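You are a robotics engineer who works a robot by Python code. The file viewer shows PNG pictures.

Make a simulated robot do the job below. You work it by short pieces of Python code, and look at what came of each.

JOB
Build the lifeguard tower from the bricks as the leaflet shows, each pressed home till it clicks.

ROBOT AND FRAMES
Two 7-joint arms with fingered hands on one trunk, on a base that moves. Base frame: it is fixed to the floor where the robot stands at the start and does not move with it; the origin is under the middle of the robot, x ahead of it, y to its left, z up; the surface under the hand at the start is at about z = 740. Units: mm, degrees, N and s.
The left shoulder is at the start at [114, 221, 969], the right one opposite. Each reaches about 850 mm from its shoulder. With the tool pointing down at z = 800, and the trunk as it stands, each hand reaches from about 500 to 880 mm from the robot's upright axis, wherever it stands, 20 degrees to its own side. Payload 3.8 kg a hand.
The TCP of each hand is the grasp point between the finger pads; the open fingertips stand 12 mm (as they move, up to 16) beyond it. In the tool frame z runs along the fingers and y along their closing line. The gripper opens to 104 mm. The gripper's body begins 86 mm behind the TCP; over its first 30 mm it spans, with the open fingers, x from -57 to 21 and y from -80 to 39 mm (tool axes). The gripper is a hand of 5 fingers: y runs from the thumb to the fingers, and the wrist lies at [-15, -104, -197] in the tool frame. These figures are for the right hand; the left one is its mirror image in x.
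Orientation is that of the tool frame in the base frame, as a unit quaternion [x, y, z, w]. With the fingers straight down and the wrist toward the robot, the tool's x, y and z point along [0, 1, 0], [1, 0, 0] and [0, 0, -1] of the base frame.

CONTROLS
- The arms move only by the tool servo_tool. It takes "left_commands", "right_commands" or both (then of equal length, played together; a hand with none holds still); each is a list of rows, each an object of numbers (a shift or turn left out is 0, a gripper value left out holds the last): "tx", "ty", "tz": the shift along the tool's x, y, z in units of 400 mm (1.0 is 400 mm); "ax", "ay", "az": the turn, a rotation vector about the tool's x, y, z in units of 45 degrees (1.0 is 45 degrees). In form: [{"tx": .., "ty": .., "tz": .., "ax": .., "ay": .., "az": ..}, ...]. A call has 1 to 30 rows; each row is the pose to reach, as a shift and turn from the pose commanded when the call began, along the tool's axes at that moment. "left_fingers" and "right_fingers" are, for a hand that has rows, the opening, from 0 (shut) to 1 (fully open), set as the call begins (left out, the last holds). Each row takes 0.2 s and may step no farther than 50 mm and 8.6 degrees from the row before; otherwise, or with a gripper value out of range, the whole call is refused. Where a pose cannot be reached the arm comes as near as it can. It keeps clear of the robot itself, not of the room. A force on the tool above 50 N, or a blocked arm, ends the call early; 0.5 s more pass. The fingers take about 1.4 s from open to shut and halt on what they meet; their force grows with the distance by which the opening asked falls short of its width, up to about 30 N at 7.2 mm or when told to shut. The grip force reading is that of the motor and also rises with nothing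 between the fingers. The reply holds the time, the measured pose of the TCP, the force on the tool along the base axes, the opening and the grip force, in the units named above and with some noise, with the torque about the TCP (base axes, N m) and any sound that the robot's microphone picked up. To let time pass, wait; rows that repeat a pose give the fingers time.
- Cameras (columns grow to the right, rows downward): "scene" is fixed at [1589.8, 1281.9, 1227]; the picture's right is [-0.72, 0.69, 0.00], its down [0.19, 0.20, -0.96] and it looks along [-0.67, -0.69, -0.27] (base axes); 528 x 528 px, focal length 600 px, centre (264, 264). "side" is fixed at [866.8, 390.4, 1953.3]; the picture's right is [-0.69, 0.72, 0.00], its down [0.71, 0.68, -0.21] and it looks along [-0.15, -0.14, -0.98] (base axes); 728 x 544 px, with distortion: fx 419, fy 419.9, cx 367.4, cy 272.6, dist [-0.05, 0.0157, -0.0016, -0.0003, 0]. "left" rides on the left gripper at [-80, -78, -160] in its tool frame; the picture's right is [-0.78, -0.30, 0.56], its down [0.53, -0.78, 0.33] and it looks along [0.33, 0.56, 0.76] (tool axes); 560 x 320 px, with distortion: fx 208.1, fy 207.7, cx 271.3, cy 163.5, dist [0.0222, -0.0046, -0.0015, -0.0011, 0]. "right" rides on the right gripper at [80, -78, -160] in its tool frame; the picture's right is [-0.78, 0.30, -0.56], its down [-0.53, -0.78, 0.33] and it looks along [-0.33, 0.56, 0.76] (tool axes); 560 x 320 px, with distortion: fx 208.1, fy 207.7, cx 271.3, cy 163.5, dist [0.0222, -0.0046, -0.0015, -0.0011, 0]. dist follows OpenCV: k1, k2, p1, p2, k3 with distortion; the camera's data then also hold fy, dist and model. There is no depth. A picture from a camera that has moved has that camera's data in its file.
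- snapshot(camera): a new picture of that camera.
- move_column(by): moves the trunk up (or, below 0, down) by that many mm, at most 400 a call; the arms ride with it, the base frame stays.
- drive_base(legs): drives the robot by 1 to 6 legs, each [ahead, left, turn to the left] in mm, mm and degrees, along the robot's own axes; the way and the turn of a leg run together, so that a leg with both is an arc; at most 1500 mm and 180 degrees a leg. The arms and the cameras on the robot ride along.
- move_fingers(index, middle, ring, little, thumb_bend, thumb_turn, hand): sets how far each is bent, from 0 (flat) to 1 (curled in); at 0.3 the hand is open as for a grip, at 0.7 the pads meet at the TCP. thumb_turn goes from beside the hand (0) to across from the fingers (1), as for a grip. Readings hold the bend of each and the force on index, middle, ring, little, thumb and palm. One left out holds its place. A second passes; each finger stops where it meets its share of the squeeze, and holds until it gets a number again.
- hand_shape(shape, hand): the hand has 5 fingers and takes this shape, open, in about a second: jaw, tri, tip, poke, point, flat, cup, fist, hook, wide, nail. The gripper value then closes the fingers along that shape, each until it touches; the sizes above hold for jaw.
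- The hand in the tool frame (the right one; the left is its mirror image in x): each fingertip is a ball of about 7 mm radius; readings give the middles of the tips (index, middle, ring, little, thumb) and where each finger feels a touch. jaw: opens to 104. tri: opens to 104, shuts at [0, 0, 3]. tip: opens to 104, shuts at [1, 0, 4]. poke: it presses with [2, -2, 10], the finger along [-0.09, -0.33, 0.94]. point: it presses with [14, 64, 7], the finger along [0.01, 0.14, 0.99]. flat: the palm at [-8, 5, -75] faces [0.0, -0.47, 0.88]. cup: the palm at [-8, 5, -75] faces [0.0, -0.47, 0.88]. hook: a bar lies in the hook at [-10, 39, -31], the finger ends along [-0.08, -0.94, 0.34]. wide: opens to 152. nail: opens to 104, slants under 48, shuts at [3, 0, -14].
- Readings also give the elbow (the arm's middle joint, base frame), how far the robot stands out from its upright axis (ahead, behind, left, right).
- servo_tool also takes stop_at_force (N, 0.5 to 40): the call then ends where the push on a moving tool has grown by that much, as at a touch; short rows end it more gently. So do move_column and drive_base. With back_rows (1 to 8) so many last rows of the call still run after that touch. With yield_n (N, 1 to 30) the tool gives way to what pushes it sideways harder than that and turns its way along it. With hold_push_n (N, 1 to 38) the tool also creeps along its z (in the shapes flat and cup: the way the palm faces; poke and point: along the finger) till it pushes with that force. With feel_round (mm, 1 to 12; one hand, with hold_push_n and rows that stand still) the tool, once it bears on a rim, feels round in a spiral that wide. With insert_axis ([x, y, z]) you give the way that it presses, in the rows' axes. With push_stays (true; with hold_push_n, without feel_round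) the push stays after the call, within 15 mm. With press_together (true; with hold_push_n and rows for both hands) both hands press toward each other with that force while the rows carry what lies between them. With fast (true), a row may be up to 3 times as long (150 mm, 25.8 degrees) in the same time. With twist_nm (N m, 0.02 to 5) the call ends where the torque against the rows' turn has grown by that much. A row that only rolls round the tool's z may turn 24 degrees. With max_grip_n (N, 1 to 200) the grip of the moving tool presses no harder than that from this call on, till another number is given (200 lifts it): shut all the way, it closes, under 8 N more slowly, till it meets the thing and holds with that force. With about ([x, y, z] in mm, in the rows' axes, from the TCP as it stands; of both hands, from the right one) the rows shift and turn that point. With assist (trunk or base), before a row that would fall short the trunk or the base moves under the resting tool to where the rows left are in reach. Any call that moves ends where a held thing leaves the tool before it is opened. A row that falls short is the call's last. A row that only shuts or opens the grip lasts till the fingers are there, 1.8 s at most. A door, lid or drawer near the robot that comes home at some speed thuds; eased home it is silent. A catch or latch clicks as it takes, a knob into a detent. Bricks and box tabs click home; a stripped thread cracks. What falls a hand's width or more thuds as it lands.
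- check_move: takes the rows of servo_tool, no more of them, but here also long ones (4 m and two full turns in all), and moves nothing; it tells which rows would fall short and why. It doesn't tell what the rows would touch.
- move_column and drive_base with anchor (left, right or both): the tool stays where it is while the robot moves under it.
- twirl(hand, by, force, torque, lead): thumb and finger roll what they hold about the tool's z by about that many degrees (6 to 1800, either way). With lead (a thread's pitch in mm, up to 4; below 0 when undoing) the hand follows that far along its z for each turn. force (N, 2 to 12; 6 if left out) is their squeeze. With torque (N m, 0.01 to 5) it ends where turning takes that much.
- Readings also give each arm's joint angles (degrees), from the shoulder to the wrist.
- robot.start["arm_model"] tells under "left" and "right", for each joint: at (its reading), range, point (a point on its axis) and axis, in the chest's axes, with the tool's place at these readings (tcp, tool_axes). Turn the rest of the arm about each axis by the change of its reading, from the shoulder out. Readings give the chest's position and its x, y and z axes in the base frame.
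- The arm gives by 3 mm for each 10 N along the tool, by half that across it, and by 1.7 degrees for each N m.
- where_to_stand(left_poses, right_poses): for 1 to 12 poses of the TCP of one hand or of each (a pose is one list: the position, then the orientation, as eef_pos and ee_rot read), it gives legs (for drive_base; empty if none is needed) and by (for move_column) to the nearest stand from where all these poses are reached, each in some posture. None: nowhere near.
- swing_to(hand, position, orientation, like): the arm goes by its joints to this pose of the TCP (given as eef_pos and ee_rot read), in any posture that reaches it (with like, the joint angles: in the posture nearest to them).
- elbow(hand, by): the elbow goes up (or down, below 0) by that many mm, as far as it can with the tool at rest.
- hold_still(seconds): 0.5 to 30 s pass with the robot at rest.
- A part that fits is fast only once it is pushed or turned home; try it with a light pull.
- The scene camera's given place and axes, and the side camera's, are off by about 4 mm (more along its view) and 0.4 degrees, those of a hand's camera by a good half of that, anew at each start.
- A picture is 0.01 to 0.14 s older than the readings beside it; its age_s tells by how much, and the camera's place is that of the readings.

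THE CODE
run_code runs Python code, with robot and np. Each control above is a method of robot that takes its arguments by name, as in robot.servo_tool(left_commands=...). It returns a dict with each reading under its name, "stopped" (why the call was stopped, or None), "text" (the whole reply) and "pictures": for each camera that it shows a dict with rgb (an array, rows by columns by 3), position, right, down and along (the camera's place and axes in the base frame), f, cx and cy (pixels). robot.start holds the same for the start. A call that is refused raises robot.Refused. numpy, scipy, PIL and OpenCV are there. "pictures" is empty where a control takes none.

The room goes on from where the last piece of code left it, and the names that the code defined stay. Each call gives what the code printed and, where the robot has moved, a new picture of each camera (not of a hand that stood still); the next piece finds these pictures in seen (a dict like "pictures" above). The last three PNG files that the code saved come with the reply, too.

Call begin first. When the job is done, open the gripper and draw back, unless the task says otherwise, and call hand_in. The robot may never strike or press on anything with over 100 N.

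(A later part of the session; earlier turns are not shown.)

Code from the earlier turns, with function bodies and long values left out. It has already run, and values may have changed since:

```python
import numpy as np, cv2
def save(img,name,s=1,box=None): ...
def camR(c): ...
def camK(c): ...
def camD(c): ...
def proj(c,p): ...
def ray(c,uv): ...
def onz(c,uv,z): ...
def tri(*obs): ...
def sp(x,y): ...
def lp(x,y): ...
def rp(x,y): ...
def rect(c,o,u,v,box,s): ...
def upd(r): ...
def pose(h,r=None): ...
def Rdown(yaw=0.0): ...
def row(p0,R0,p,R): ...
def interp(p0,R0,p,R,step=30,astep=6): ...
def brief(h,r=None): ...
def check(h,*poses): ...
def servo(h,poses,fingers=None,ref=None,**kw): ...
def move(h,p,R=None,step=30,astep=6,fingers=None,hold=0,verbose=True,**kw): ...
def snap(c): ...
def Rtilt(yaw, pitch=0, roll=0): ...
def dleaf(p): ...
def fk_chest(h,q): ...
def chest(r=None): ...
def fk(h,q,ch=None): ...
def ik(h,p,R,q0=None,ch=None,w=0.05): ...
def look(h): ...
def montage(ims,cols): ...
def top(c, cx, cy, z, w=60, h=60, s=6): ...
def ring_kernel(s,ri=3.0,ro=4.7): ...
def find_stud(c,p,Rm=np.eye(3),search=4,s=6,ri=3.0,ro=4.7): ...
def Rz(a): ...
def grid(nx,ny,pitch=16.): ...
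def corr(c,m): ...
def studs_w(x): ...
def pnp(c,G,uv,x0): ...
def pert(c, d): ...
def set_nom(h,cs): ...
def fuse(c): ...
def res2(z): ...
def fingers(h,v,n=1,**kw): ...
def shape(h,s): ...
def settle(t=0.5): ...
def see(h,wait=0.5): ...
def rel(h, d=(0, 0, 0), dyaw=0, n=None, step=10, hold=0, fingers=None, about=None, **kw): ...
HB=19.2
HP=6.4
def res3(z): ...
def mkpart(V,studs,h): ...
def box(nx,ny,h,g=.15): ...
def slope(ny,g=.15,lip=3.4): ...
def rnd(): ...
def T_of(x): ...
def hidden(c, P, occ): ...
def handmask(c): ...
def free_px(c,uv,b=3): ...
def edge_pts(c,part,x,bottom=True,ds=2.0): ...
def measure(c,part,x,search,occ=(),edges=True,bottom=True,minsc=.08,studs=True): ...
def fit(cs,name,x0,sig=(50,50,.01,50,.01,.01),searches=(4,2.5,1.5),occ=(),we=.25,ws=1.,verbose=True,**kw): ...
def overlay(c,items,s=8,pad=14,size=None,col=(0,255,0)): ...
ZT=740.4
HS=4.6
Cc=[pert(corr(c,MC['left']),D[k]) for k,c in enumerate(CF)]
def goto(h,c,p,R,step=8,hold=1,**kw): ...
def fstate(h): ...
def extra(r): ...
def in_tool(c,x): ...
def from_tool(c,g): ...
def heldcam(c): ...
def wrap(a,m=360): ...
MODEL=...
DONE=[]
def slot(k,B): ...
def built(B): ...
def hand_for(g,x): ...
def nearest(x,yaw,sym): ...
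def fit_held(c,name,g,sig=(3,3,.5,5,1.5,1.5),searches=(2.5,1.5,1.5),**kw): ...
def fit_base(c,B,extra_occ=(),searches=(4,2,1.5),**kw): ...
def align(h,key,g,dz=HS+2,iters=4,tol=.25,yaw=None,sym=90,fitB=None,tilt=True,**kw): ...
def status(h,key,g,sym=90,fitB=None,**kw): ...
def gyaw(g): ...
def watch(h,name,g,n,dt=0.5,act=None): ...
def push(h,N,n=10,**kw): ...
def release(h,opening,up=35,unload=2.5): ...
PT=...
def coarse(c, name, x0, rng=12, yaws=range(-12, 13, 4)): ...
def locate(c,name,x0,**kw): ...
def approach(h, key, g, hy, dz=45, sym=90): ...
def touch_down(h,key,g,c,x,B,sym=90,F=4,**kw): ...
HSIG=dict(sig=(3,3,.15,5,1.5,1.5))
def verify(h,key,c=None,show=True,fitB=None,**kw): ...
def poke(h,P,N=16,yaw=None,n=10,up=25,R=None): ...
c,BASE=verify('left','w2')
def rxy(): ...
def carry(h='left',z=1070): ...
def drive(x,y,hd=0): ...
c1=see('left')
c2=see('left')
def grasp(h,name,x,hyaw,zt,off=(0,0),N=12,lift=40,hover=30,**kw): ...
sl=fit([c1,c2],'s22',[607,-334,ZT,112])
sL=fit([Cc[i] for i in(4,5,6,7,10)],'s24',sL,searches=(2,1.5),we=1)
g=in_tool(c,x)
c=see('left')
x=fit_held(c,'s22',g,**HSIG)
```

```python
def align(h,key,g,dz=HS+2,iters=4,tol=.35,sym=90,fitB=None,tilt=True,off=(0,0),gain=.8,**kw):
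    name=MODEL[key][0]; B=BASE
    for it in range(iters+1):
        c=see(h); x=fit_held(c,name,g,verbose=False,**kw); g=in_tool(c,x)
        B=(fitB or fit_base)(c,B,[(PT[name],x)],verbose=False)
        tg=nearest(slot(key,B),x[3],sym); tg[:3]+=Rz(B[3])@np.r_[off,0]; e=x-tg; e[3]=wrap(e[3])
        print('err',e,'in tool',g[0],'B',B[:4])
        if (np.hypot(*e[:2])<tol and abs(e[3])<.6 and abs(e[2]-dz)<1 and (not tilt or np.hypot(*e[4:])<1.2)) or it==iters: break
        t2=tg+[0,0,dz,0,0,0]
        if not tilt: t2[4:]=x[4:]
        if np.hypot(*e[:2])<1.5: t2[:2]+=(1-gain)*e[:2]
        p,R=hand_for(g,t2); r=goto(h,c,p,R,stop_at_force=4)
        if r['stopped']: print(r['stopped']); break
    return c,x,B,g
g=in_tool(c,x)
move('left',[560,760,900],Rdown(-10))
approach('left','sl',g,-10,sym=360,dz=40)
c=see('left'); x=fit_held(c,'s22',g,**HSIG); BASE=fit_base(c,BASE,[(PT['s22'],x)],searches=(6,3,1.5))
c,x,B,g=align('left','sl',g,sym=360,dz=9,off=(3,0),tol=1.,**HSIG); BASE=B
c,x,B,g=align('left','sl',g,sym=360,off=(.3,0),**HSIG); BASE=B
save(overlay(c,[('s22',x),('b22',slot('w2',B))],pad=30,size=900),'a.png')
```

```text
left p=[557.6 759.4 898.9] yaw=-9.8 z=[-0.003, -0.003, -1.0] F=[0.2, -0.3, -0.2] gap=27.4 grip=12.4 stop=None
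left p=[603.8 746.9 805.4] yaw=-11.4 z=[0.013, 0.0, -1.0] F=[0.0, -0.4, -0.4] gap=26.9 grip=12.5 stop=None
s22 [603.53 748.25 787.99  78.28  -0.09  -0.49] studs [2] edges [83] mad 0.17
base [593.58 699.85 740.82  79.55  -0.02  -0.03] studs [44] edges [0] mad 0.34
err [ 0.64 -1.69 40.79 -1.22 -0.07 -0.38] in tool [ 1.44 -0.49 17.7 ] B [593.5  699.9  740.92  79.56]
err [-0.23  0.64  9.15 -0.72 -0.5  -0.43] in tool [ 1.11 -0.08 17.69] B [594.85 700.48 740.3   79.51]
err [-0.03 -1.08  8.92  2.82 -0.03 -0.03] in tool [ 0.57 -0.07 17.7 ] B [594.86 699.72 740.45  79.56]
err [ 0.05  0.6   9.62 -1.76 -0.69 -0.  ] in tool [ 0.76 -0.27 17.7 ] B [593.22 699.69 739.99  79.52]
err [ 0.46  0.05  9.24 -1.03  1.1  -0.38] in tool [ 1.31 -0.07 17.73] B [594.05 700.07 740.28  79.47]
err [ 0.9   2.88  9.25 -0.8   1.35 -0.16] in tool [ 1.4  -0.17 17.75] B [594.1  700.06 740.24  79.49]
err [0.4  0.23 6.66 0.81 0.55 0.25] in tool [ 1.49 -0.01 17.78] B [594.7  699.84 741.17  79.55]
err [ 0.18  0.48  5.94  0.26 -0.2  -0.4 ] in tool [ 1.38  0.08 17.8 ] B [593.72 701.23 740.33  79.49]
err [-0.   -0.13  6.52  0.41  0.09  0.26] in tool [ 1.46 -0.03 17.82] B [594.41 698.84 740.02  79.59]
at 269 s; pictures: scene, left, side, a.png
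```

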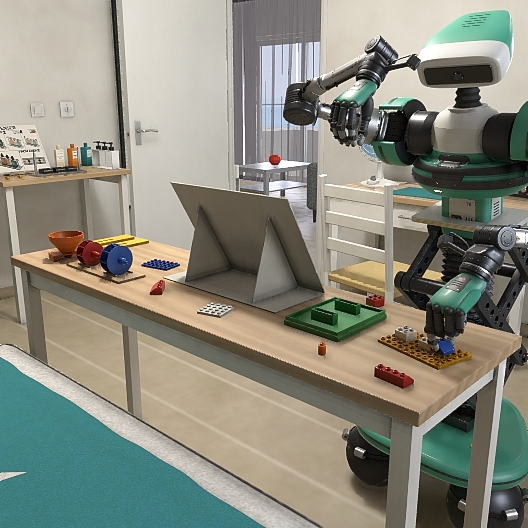

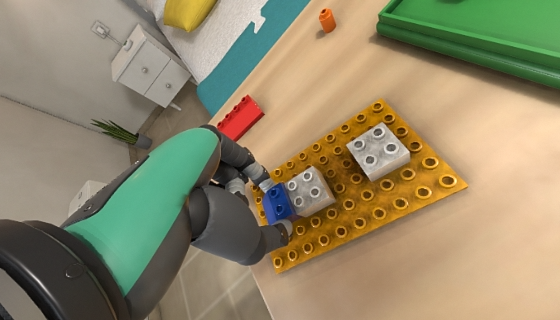

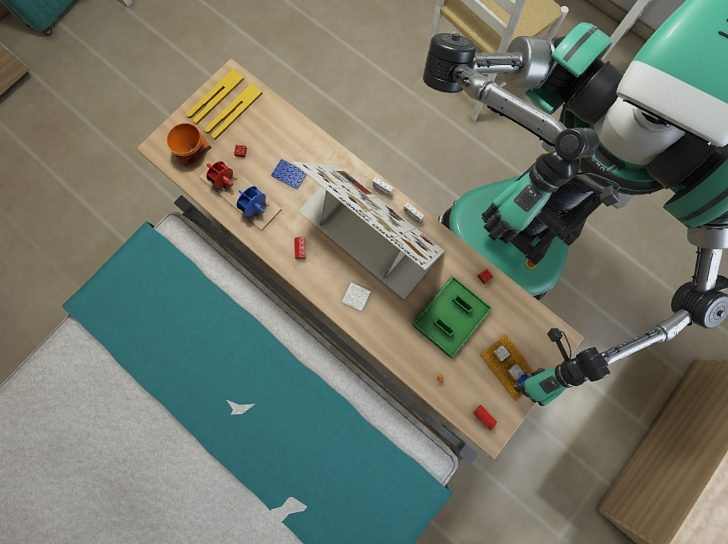

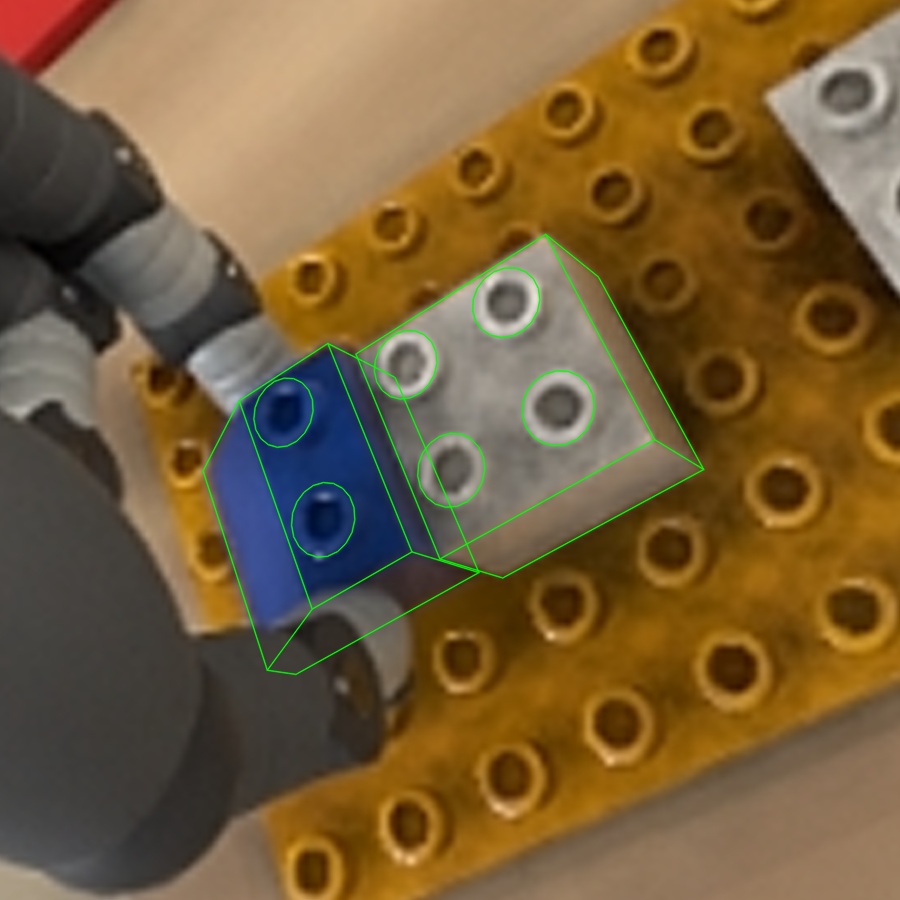

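```python
o=touch_down('left','sl',g,c,x,B,sym=360,occ=built(B),**HSIG)
if o:
    c,x,B,g=o; e=x-slot('sl',B)
    if np.hypot(*e[:2])<1.2 and e[2]<4:
        r=push('left',14); print(fstate('left'))
        c,x,B,g=status('left','sl',g,sym=360,occ=built(B),sig=(3,3,1,5,3,3))
save(overlay(c,[('s22',slot('sl',B))],pad=30,size=900),'a.png')
```

```text
left p=[602.8 746.6 768.1] yaw=-10.7 z=[-0.009, -0.002, -1.0] F=[0.3, 0.2, 1.9] gap=27.0 grip=12.0 stop=stoppe stopped in row 12 (left hand): the force on the tool changed
err [-0.15  0.63  3.    1.2   0.16 -0.34] in tool [ 1.48  0.03 17.81] B [594.28 699.36 741.06  79.61] tcp [602.65 745.79 768.25] F [-1.1, 0.5, 2.2]
push 14 left p=[601.7 745.5 761.8] yaw=-10.7 z=[-0.003, -0.003, -1.0] F=[-1.0, 1.0, 13.7] gap=28.3 grip=12.1 stop=None | 
gap 28.3 grip 12.1 ff [13.5, 0.0, 0.0, 0.0, 14.8, 0.1] tips [[0.0, 19.0, 3.2], [8.7, -3.0, -58.7], [25.3, -4.1, -65.8], [36.7, -4.8, -69.8], [-0.9, -22.5, 1.6]] touch [[-1.2, 14.7, 5.0], None, None, None, [-0.8, -18.6, 3.1]] F [-1.0, 1.0, 13.7] M [0.01, 0.04, 0.0]
err [ 1.85  1.2  -1.9   0.35  1.4  -1.23] in tool [ 2.71  0.29 17.47] B [591.86 700.16 740.47  79.64] tcp [601.61 746.03 762.39] F [-1.2, 1.0, 12.9]
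at 275 s; pictures: scene, left, side, a.png
```

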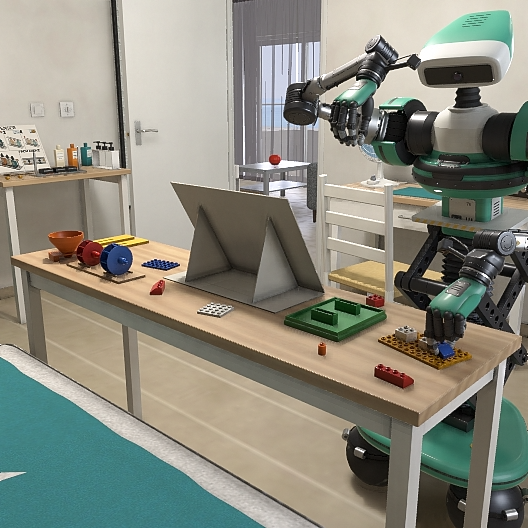

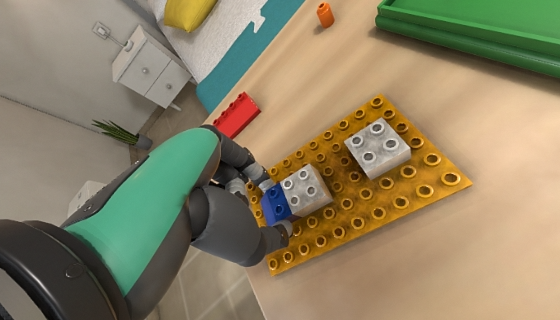

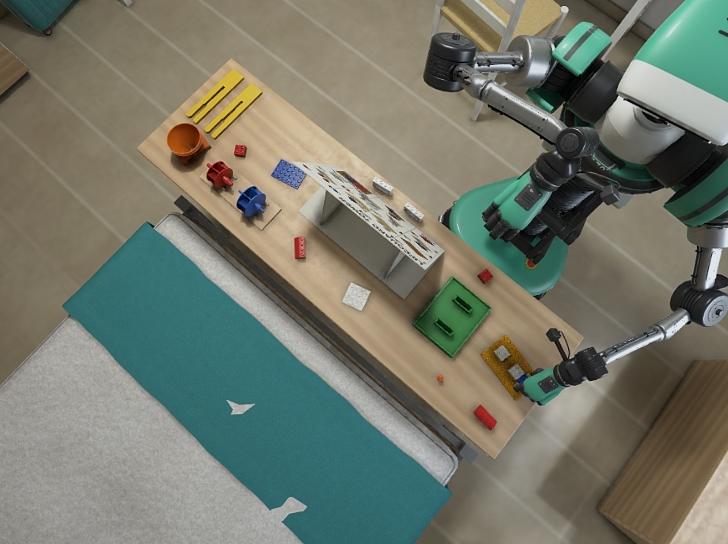

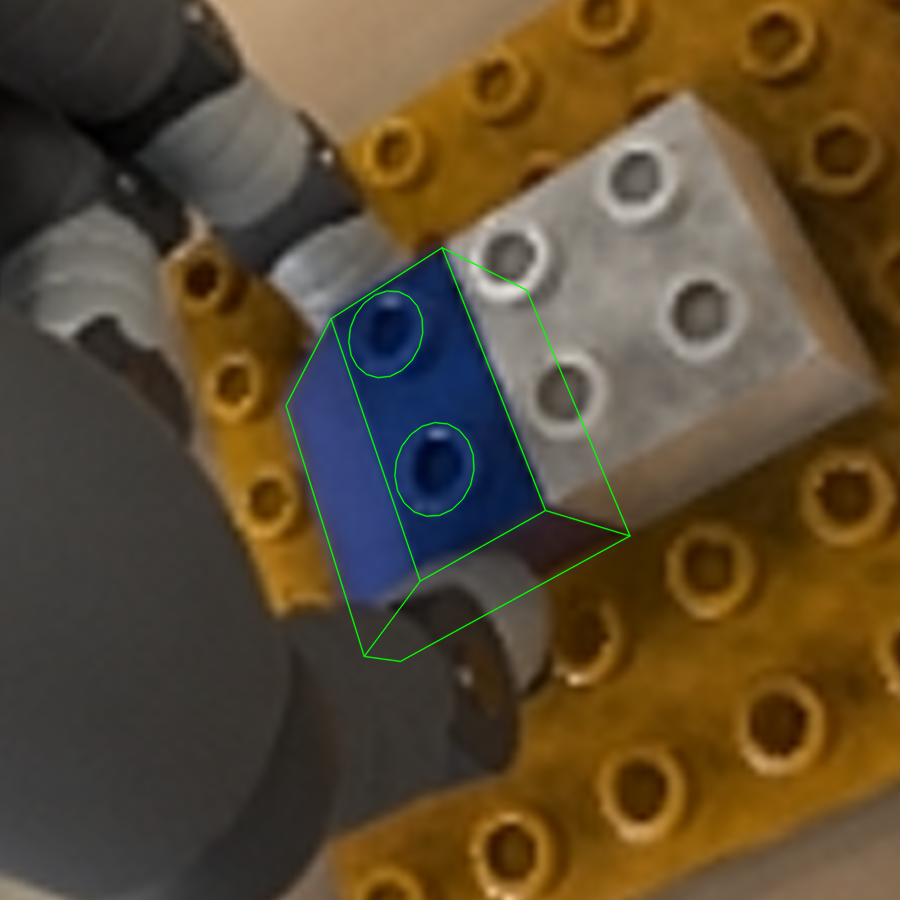

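```python
BASE=B
release('left',0.48,up=45,unload=4); DONE.append('sl')
c,BASE=verify('left','sl'); o1=overlay(c,[('s22',slot('sl',BASE))],pad=15,size=750)
move('left',[630,770,810],Rdown(-70),hold=1)
c,B=verify('left','sl'); o2=overlay(c,[('s22',slot('sl',B))],pad=15,size=750)
save(np.hstack([o1,o2]),'a.png')
```

```text
open 50.0 [0.1, -0.1, 0.0] 
left p=[603.2 745.9 803. ] yaw=-10.7 z=[-0.004, -0.001, -1.0] F=[0.0, 0.2, 1.1] gap=50.0 grip=0.1 stop=None 
sl lateral (height taken as home) [ 0.3  -0.29  0.    0.05  0.   -0.  ]
sl height/tilt (place taken as right) [ 0.   -0.    0.71  0.    1.34  0.06]
left p=[630.  769.  810.3] yaw=-70.2 z=[0.001, -0.006, -1.0] F=[-0.1, -0.1, -0.3] gap=50.0 grip=0.0 stop=None
sl lateral (height taken as home) [ 0.17 -0.58  0.   -0.05  0.   -0.  ]
sl height/tilt (place taken as right) [ 0.    0.    1.54  0.    0.24 -1.06]
at 284 s; pictures: scene, left, side, a.png
```

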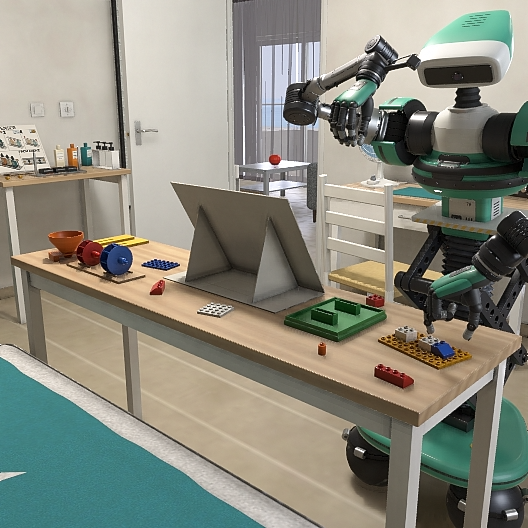

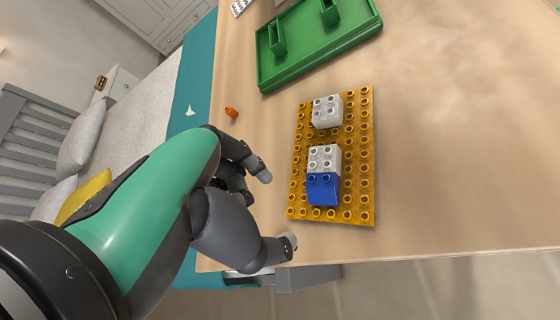

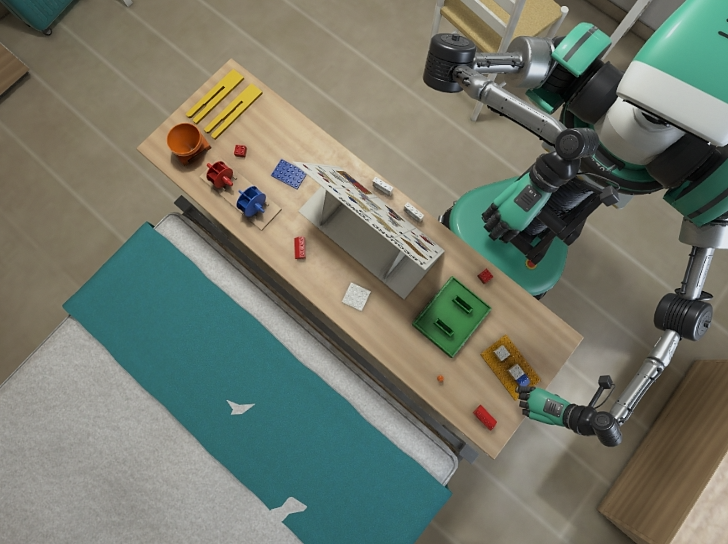

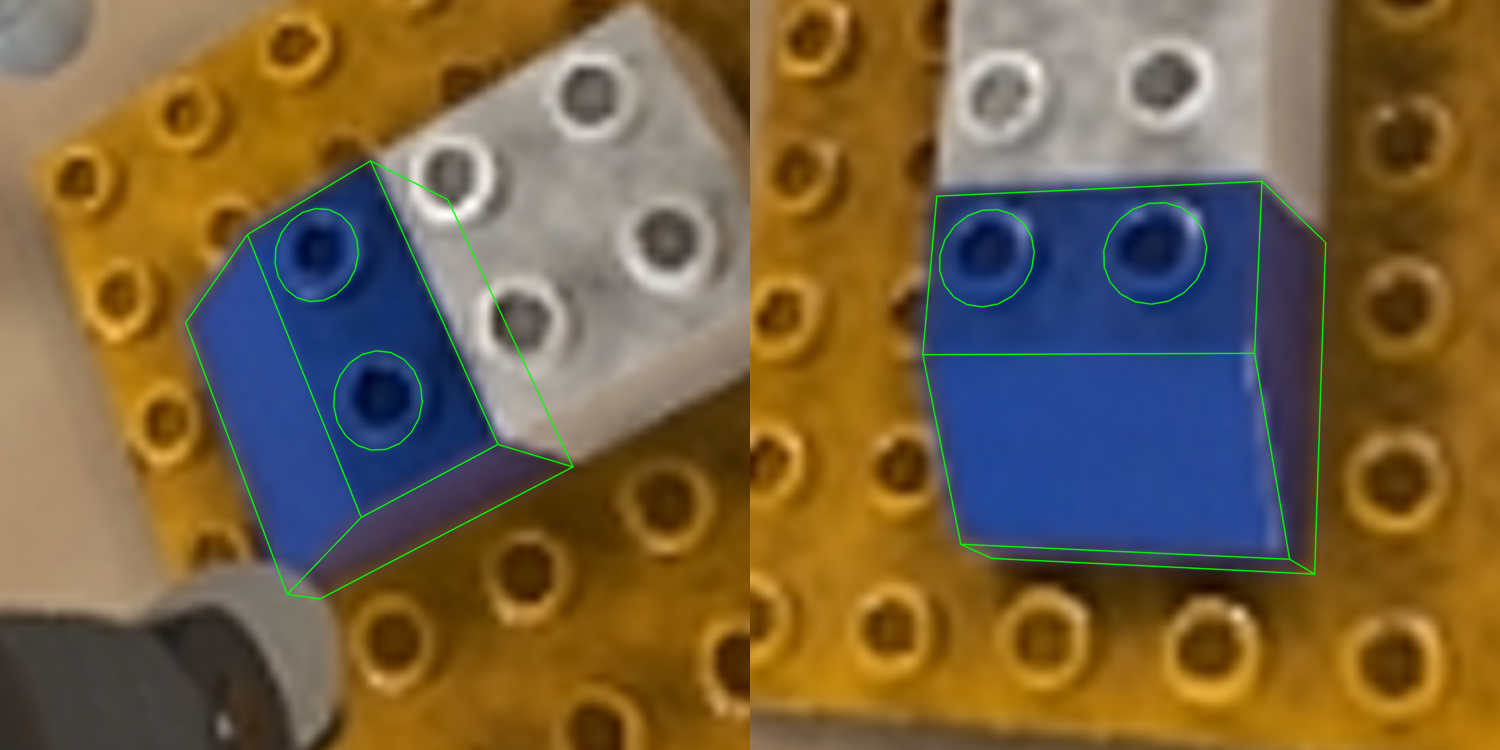

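```python
move('left',[605,748,815],Rdown(-10)); shape('left','poke'); settle(1.5)
c=see('left'); BASE=fit_base(c,BASE)
t=slot('sl',BASE); t[2]=ZT+HP
r=poke('left',t[:3]+Rz(t[3])@np.array([3,0,HB-1.5]),18,yaw=-10,up=55)
c,BASE=verify('left','sl')
```

```text
left p=[603.6 748.1 815. ] yaw=-10.0 z=[0.003, -0.0, -1.0] F=[0.7, 1.0, 0.6] gap=50.0 grip=0.1 stop=None
base [593.05 699.54 740.61  79.76  -0.03  -0.01] studs [41] edges [0] mad 0.36
touch: nail rel [ 0.97 -0.76 -0.79] stopped in row 14 (left hand): the force 
push 18 left p=[603.5 753.6 756.6] yaw=-10.0 z=[0.014, 0.002, -1.0] F=[1.8, 0.8, 16.5] gap=0.0 grip=0.1 stop=None | heard: click
touch [-3.5, -0.2, 7.8] [  0.69   0.47 -15.72]

sl lateral (height taken as home) [ 0.45 -0.76 -0.   -1.85 -0.   -0.  ]
sl height/tilt (place taken as right) [ 0.   -0.   -1.63 -0.    0.32  2.15]
at 302 s; pictures: scene, left, side, a.png
```

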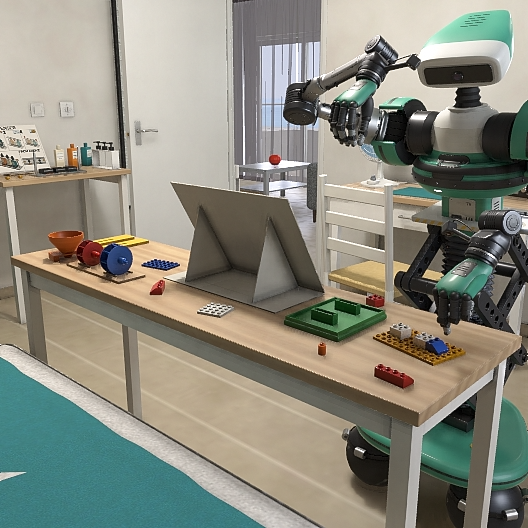

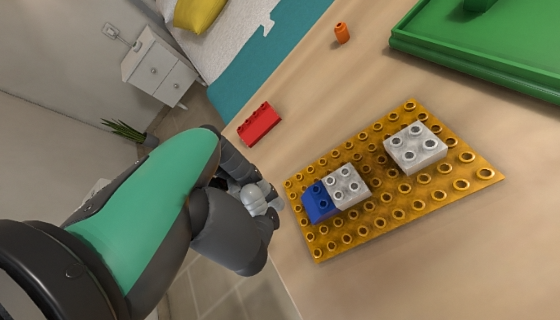

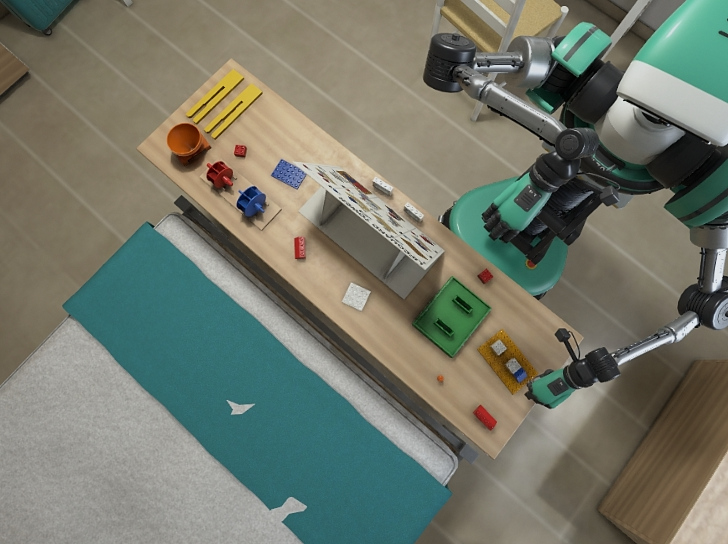

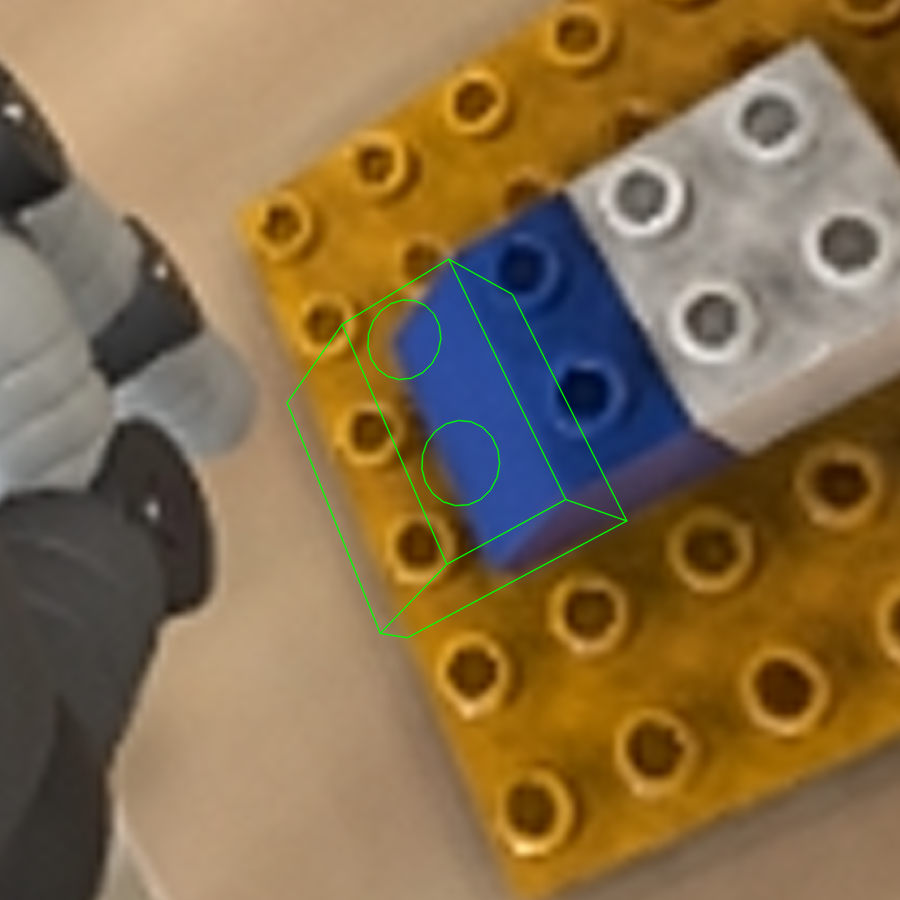

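```python
B0=BASE.copy(); B0[:3]+=Rz(BASE[3])@np.array([-16,0,0]); BASE=fit_base(c,B0)
c,BASE=verify('left','sl',c); o1=overlay(c,[('base',BASE)]+[(MODEL[k][0],slot(k,BASE)) for k in DONE],pad=5,size=800)
move('left',[630,760,815],Rdown(-70),hold=1)
c,B=verify('left','sl'); o2=overlay(c,[('s22',slot('sl',B))],pad=15,size=800)
for k in('w1','w2'): verify('left',k,c,show=False)
save(np.hstack([o1,o2]),'a.png'); print(BASE,B)
```

```text
base [586.21 682.28 740.36  80.81  -0.01   0.05] studs [43] edges [0] mad 0.27
sl lateral (height taken as home) [ 0.07 -0.19 -0.   -0.02 -0.   -0.  ]
sl height/tilt (place taken as right) [ 0.   -0.   -0.08  0.    0.4   0.19]
left p=[630.2 759.8 814.9] yaw=-70.1 z=[0.002, -0.002, -1.0] F=[0.9, 0.5, 0.3] gap=0.0 grip=0.1 stop=None
sl lateral (height taken as home) [ 0.02 -0.17  0.   -0.54 -0.   -0.  ]
sl height/tilt (place taken as right) [-0.   -0.    1.13 -0.   -0.9  -1.05]
w1 lateral (height taken as home) [ 0.13  0.09 -0.    0.55 -0.   -0.  ]
w1 height/tilt (place taken as right) [ 0.   -0.    0.31  0.   -0.97  0.13]
w2 lateral (height taken as home) [ 0.09 -0.09 -0.    0.01 -0.   -0.  ]
w2 height/tilt (place taken as right) [ 0.    0.    0.51 -0.   -0.4  -0.22]
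[586.21 682.28 740.36  80.81  -0.01   0.05] [585.96 682.25 739.55  80.73   0.1   -0.11]
at 305 s; pictures: scene, left, side, a.png
```

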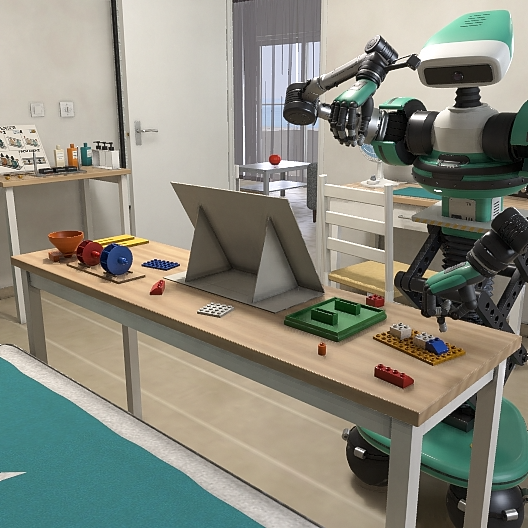

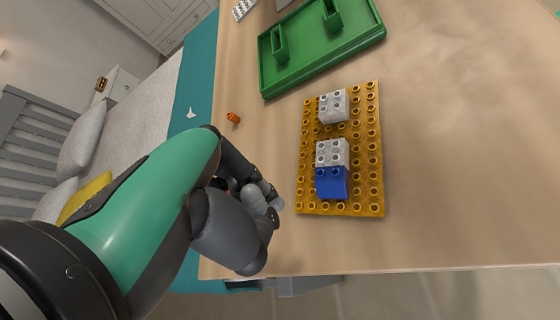

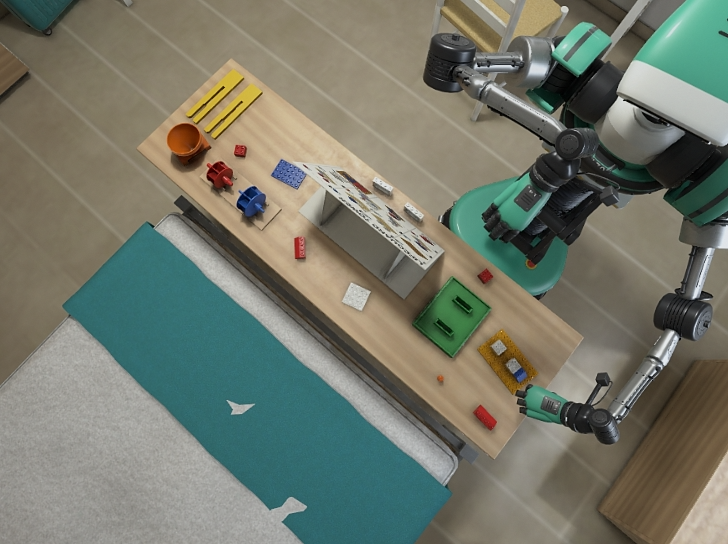

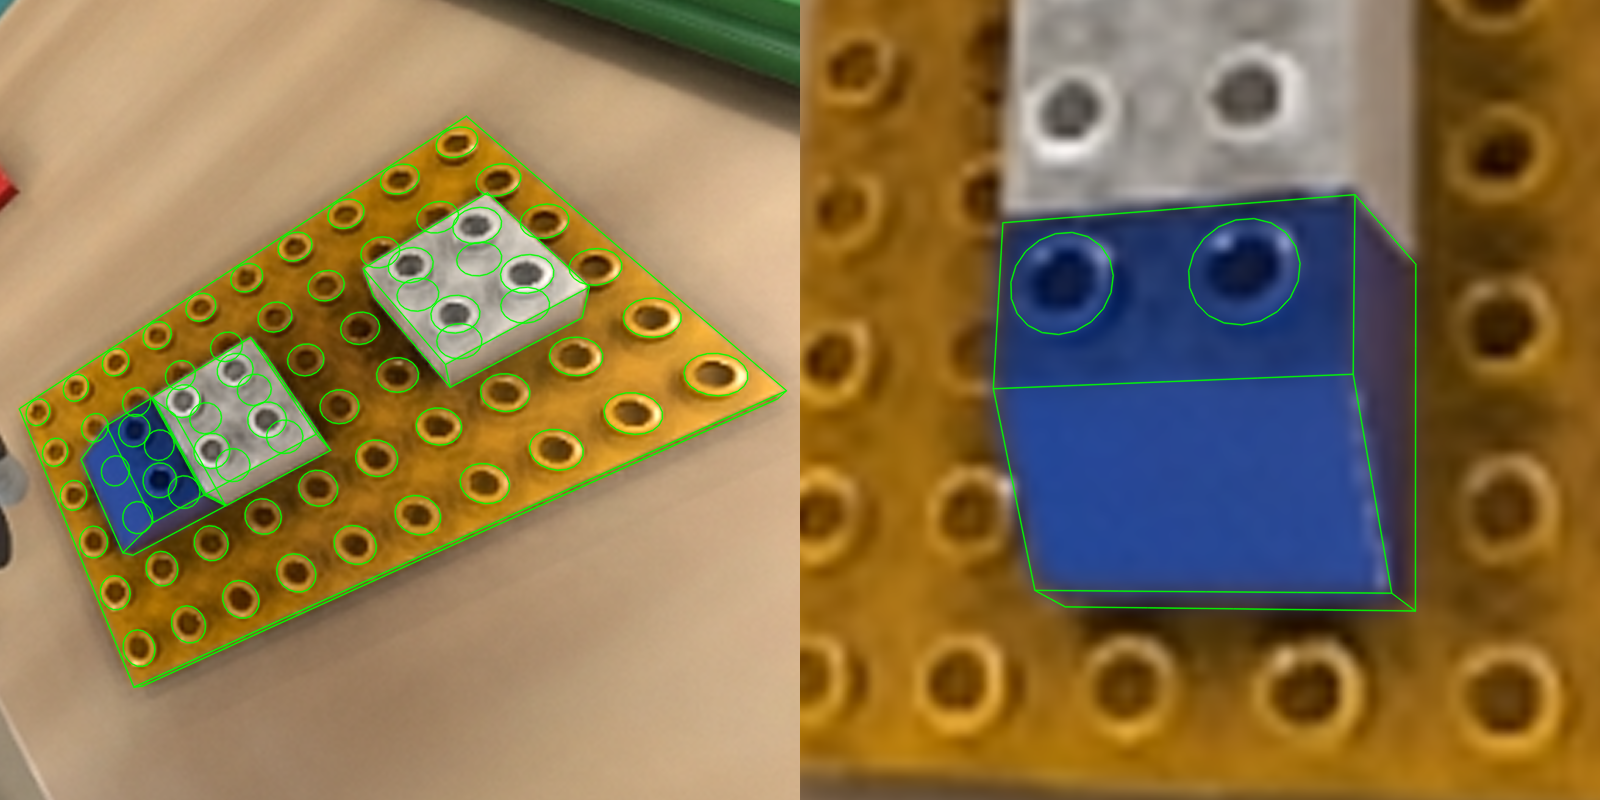

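```python
move('left',[595,725,815],Rdown(-10),hold=1)
c=see('left'); BASE=fit_base(c,BASE)
t=slot('sl',BASE); t[2]=ZT+HP
r=poke('left',t[:3]+Rz(t[3])@np.array([-10,0,HB]),18,yaw=-10,up=60)
c,BASE=verify('left','sl')
shape('left','tri'); fingers('left',0.5)
move('left',[480,560,850],Rdown(0),hold=1)
c=see('left'); r1=locate(c,'b22',[447,470,ZT,0],yaws=range(-44,45,4)); 
save(overlay(c,[('b22',r1)],pad=20,size=600),'b.png')
for y in (r1[3],r1[3]-90,r1[3]+90):
    q,e=ik('left',np.r_[r1[:2],ZT+18],Rdown(y)); print(y,q,e)
```

```text
left p=[596.6 724.4 815.6] yaw=-10.1 z=[-0.0, -0.003, -1.0] F=[0.5, -0.6, -0.5] gap=0.0 grip=0.1 stop=None
base [587.03 681.65 740.82  80.78  -0.04   0.02] studs [45] edges [0] mad 0.31
touch: nail rel [-0.5   0.59  0.2 ] stopped in row 13 (left hand): the force 
push 18 left p=[592.  722.3 775.2] yaw=-10.2 z=[0.013, -0.003, -1.0] F=[-0.7, 0.5, 18.6] gap=0.0 grip=0.0 stop=None | 
touch [-3.9, -1.1, 8.5] [-2.79 -0.52  0.69]

sl lateral (height taken as home) [ 0.67 -0.55  0.    0.4   0.   -0.  ]
sl height/tilt (place taken as right) [ 0.   -0.    0.58  0.    1.51 -3.6 ]
left p=[479.7 558.8 850. ] yaw=0.2 z=[0.001, -0.001, -1.0] F=[0.3, -0.3, -0.8] gap=51.8 grip=0.0 stop=None
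b22 [445.31 473.72 740.4   -9.28   0.     0.  ] studs [4] edges [81] mad 0.16
-9.283421031213914 [ 35.48  25.49 -60.73 117.6    5.44 -85.22  56.04] 0.00024180861007970113
-99.28342103121392 [ 38.7   21.76 -42.83  97.4   66.16 -82.25 -53.78] 0.0016910255506551414
80.71657896878608 [  17.24  -23.    -34.4    88.98  -53.17 -115.     98.09] 14.057992826495104
at 324 s; pictures: scene, left, side, a.png, b.png
```

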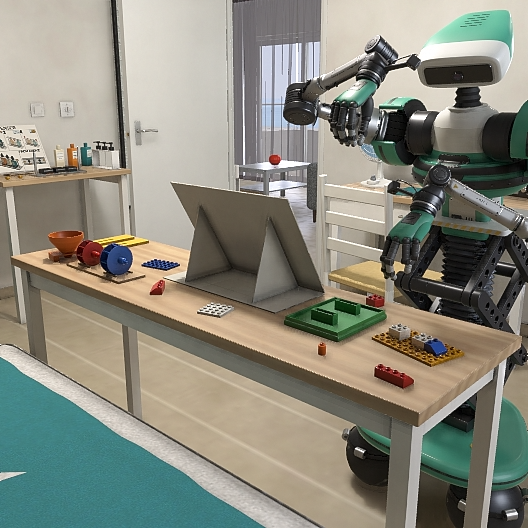

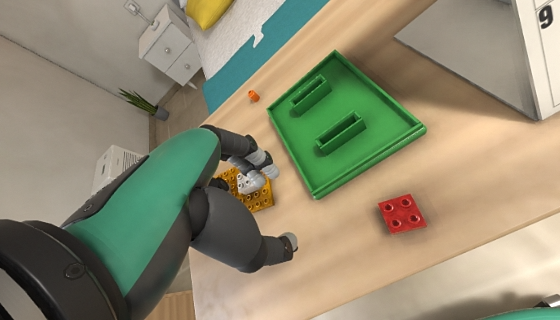

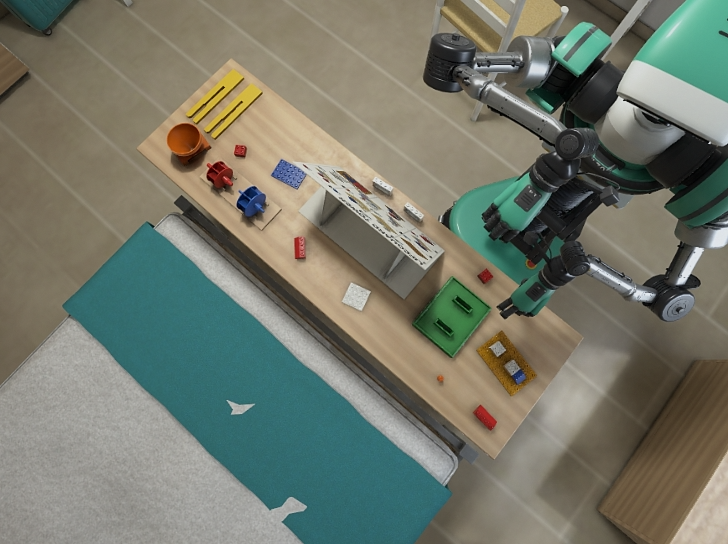

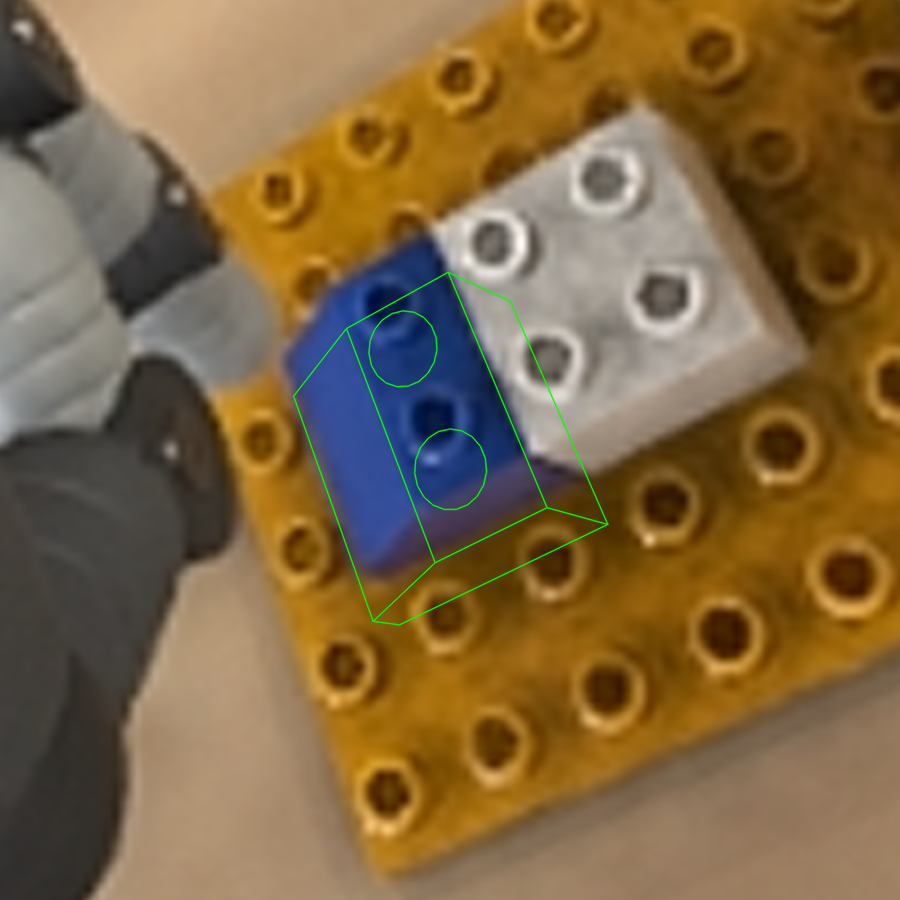

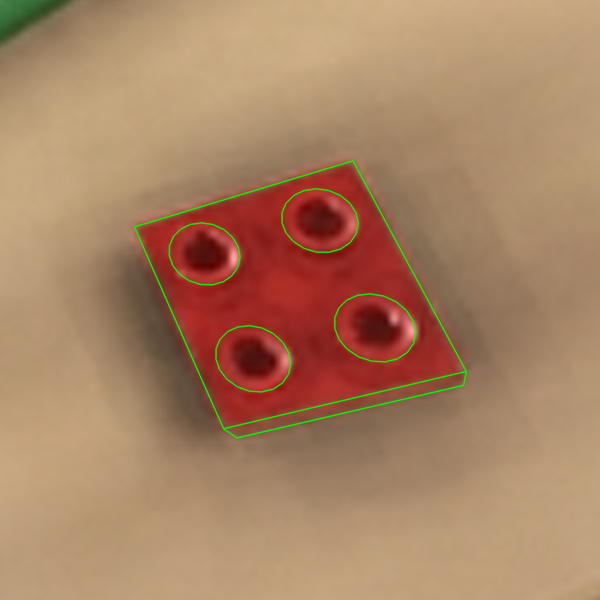

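```python
def find_base(c,B,rng=20,**kw):
    x=coarse(c,'base',np.r_[B[:2],ZT,B[3],0,0],rng=rng,yaws=np.arange(-8,8.1,1)); return fit_base(c,x,searches=(2.5,1.5,1.5),**kw)
move('left',np.r_[r1[:2],830],Rdown(r1[3]))
g=grasp('left','b22',r1,0,16.5,N=12)
rel('left',(0,0,50))
move('left',[585,720,850],Rdown(-10),hold=1)
c=see('left'); x=fit_held(c,'b22',g,**HSIG); BASE=find_base(c,BASE,extra_occ=[(PT['b22'],x)])
save(overlay(c,[('base',BASE)]+[(MODEL[k][0],slot(k,BASE)) for k in DONE],pad=5,size=900),'b.png')
```

```text
left p=[447.  473.4 831.4] yaw=-9.3 z=[-0.001, 0.002, -1.0] F=[-0.6, -0.1, 0.1] gap=51.8 grip=0.1 stop=None
b22 [445.54 473.99 740.4   -9.58   0.     0.  ] studs [4] edges [86] mad 0.14
 off [ 0.29 -0.61  0.78]
 off [ 0.37 -0.35 -0.55]
gap 26.6 grip 12.0 ff [6.6, 5.7, 0.0, 0.1, 12.2, 0.1] tips [[-9.1, 19.0, 4.7], [8.4, 19.0, 4.4], [25.5, -4.8, -65.5], [37.5, -6.0, -70.2], [0.3, -22.6, 3.0]] touch [[-9.1, 13.8, 3.9], [8.7, 14.9, 4.4], None, None, [-0.3, -16.6, 3.5]] F [0.0, 0.1, 0.1] M [0.0, -0.03, -0.01] 
b22 [445.01 474.65 740.4  -10.3    0.46   0.44] studs [4] edges [67] mad 0.13
gripped [ 0.32 -0.89 17.  ]

b22 [444.91 474.35 780.7   -9.77   0.58   0.04] studs [4] edges [68] mad 0.14
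lifted [ 0.22 -1.13 17.  ] gap 26.3 grip 11.9 ff [6.1, 5.3, 0.0, 0.0, 11.5, 0.0] tips [[-9.1, 19.0, 4.7], [8.4, 19.0, 4.4], [26.4, -4.4, -66.8], [37.5, -6.0, -70.2], [-0.1, -22.7, 3.7]] touch [[-8.2, 13.8, 4.5], [8.9, 14.6, 4.7], None, None, [-0.3, -17.7, 3.8]] F [-0.8, 0.9, 0.4] M [0.01, -0.01, -0.04]
left p=[586.  721.5 849.8] yaw=-9.9 z=[0.007, 0.001, -1.0] F=[0.1, -0.5, 0.9] gap=26.3 grip=12.6 stop=None
b22 [585.17 720.81 832.87  -9.83   0.16  -0.57] studs [4] edges [65] mad 0.17
base [591.44 683.1  740.96  79.91  -0.02  -0.06] studs [41] edges [0] mad 0.38
at 342 s; pictures: scene, left, side, a.png, b.png
```

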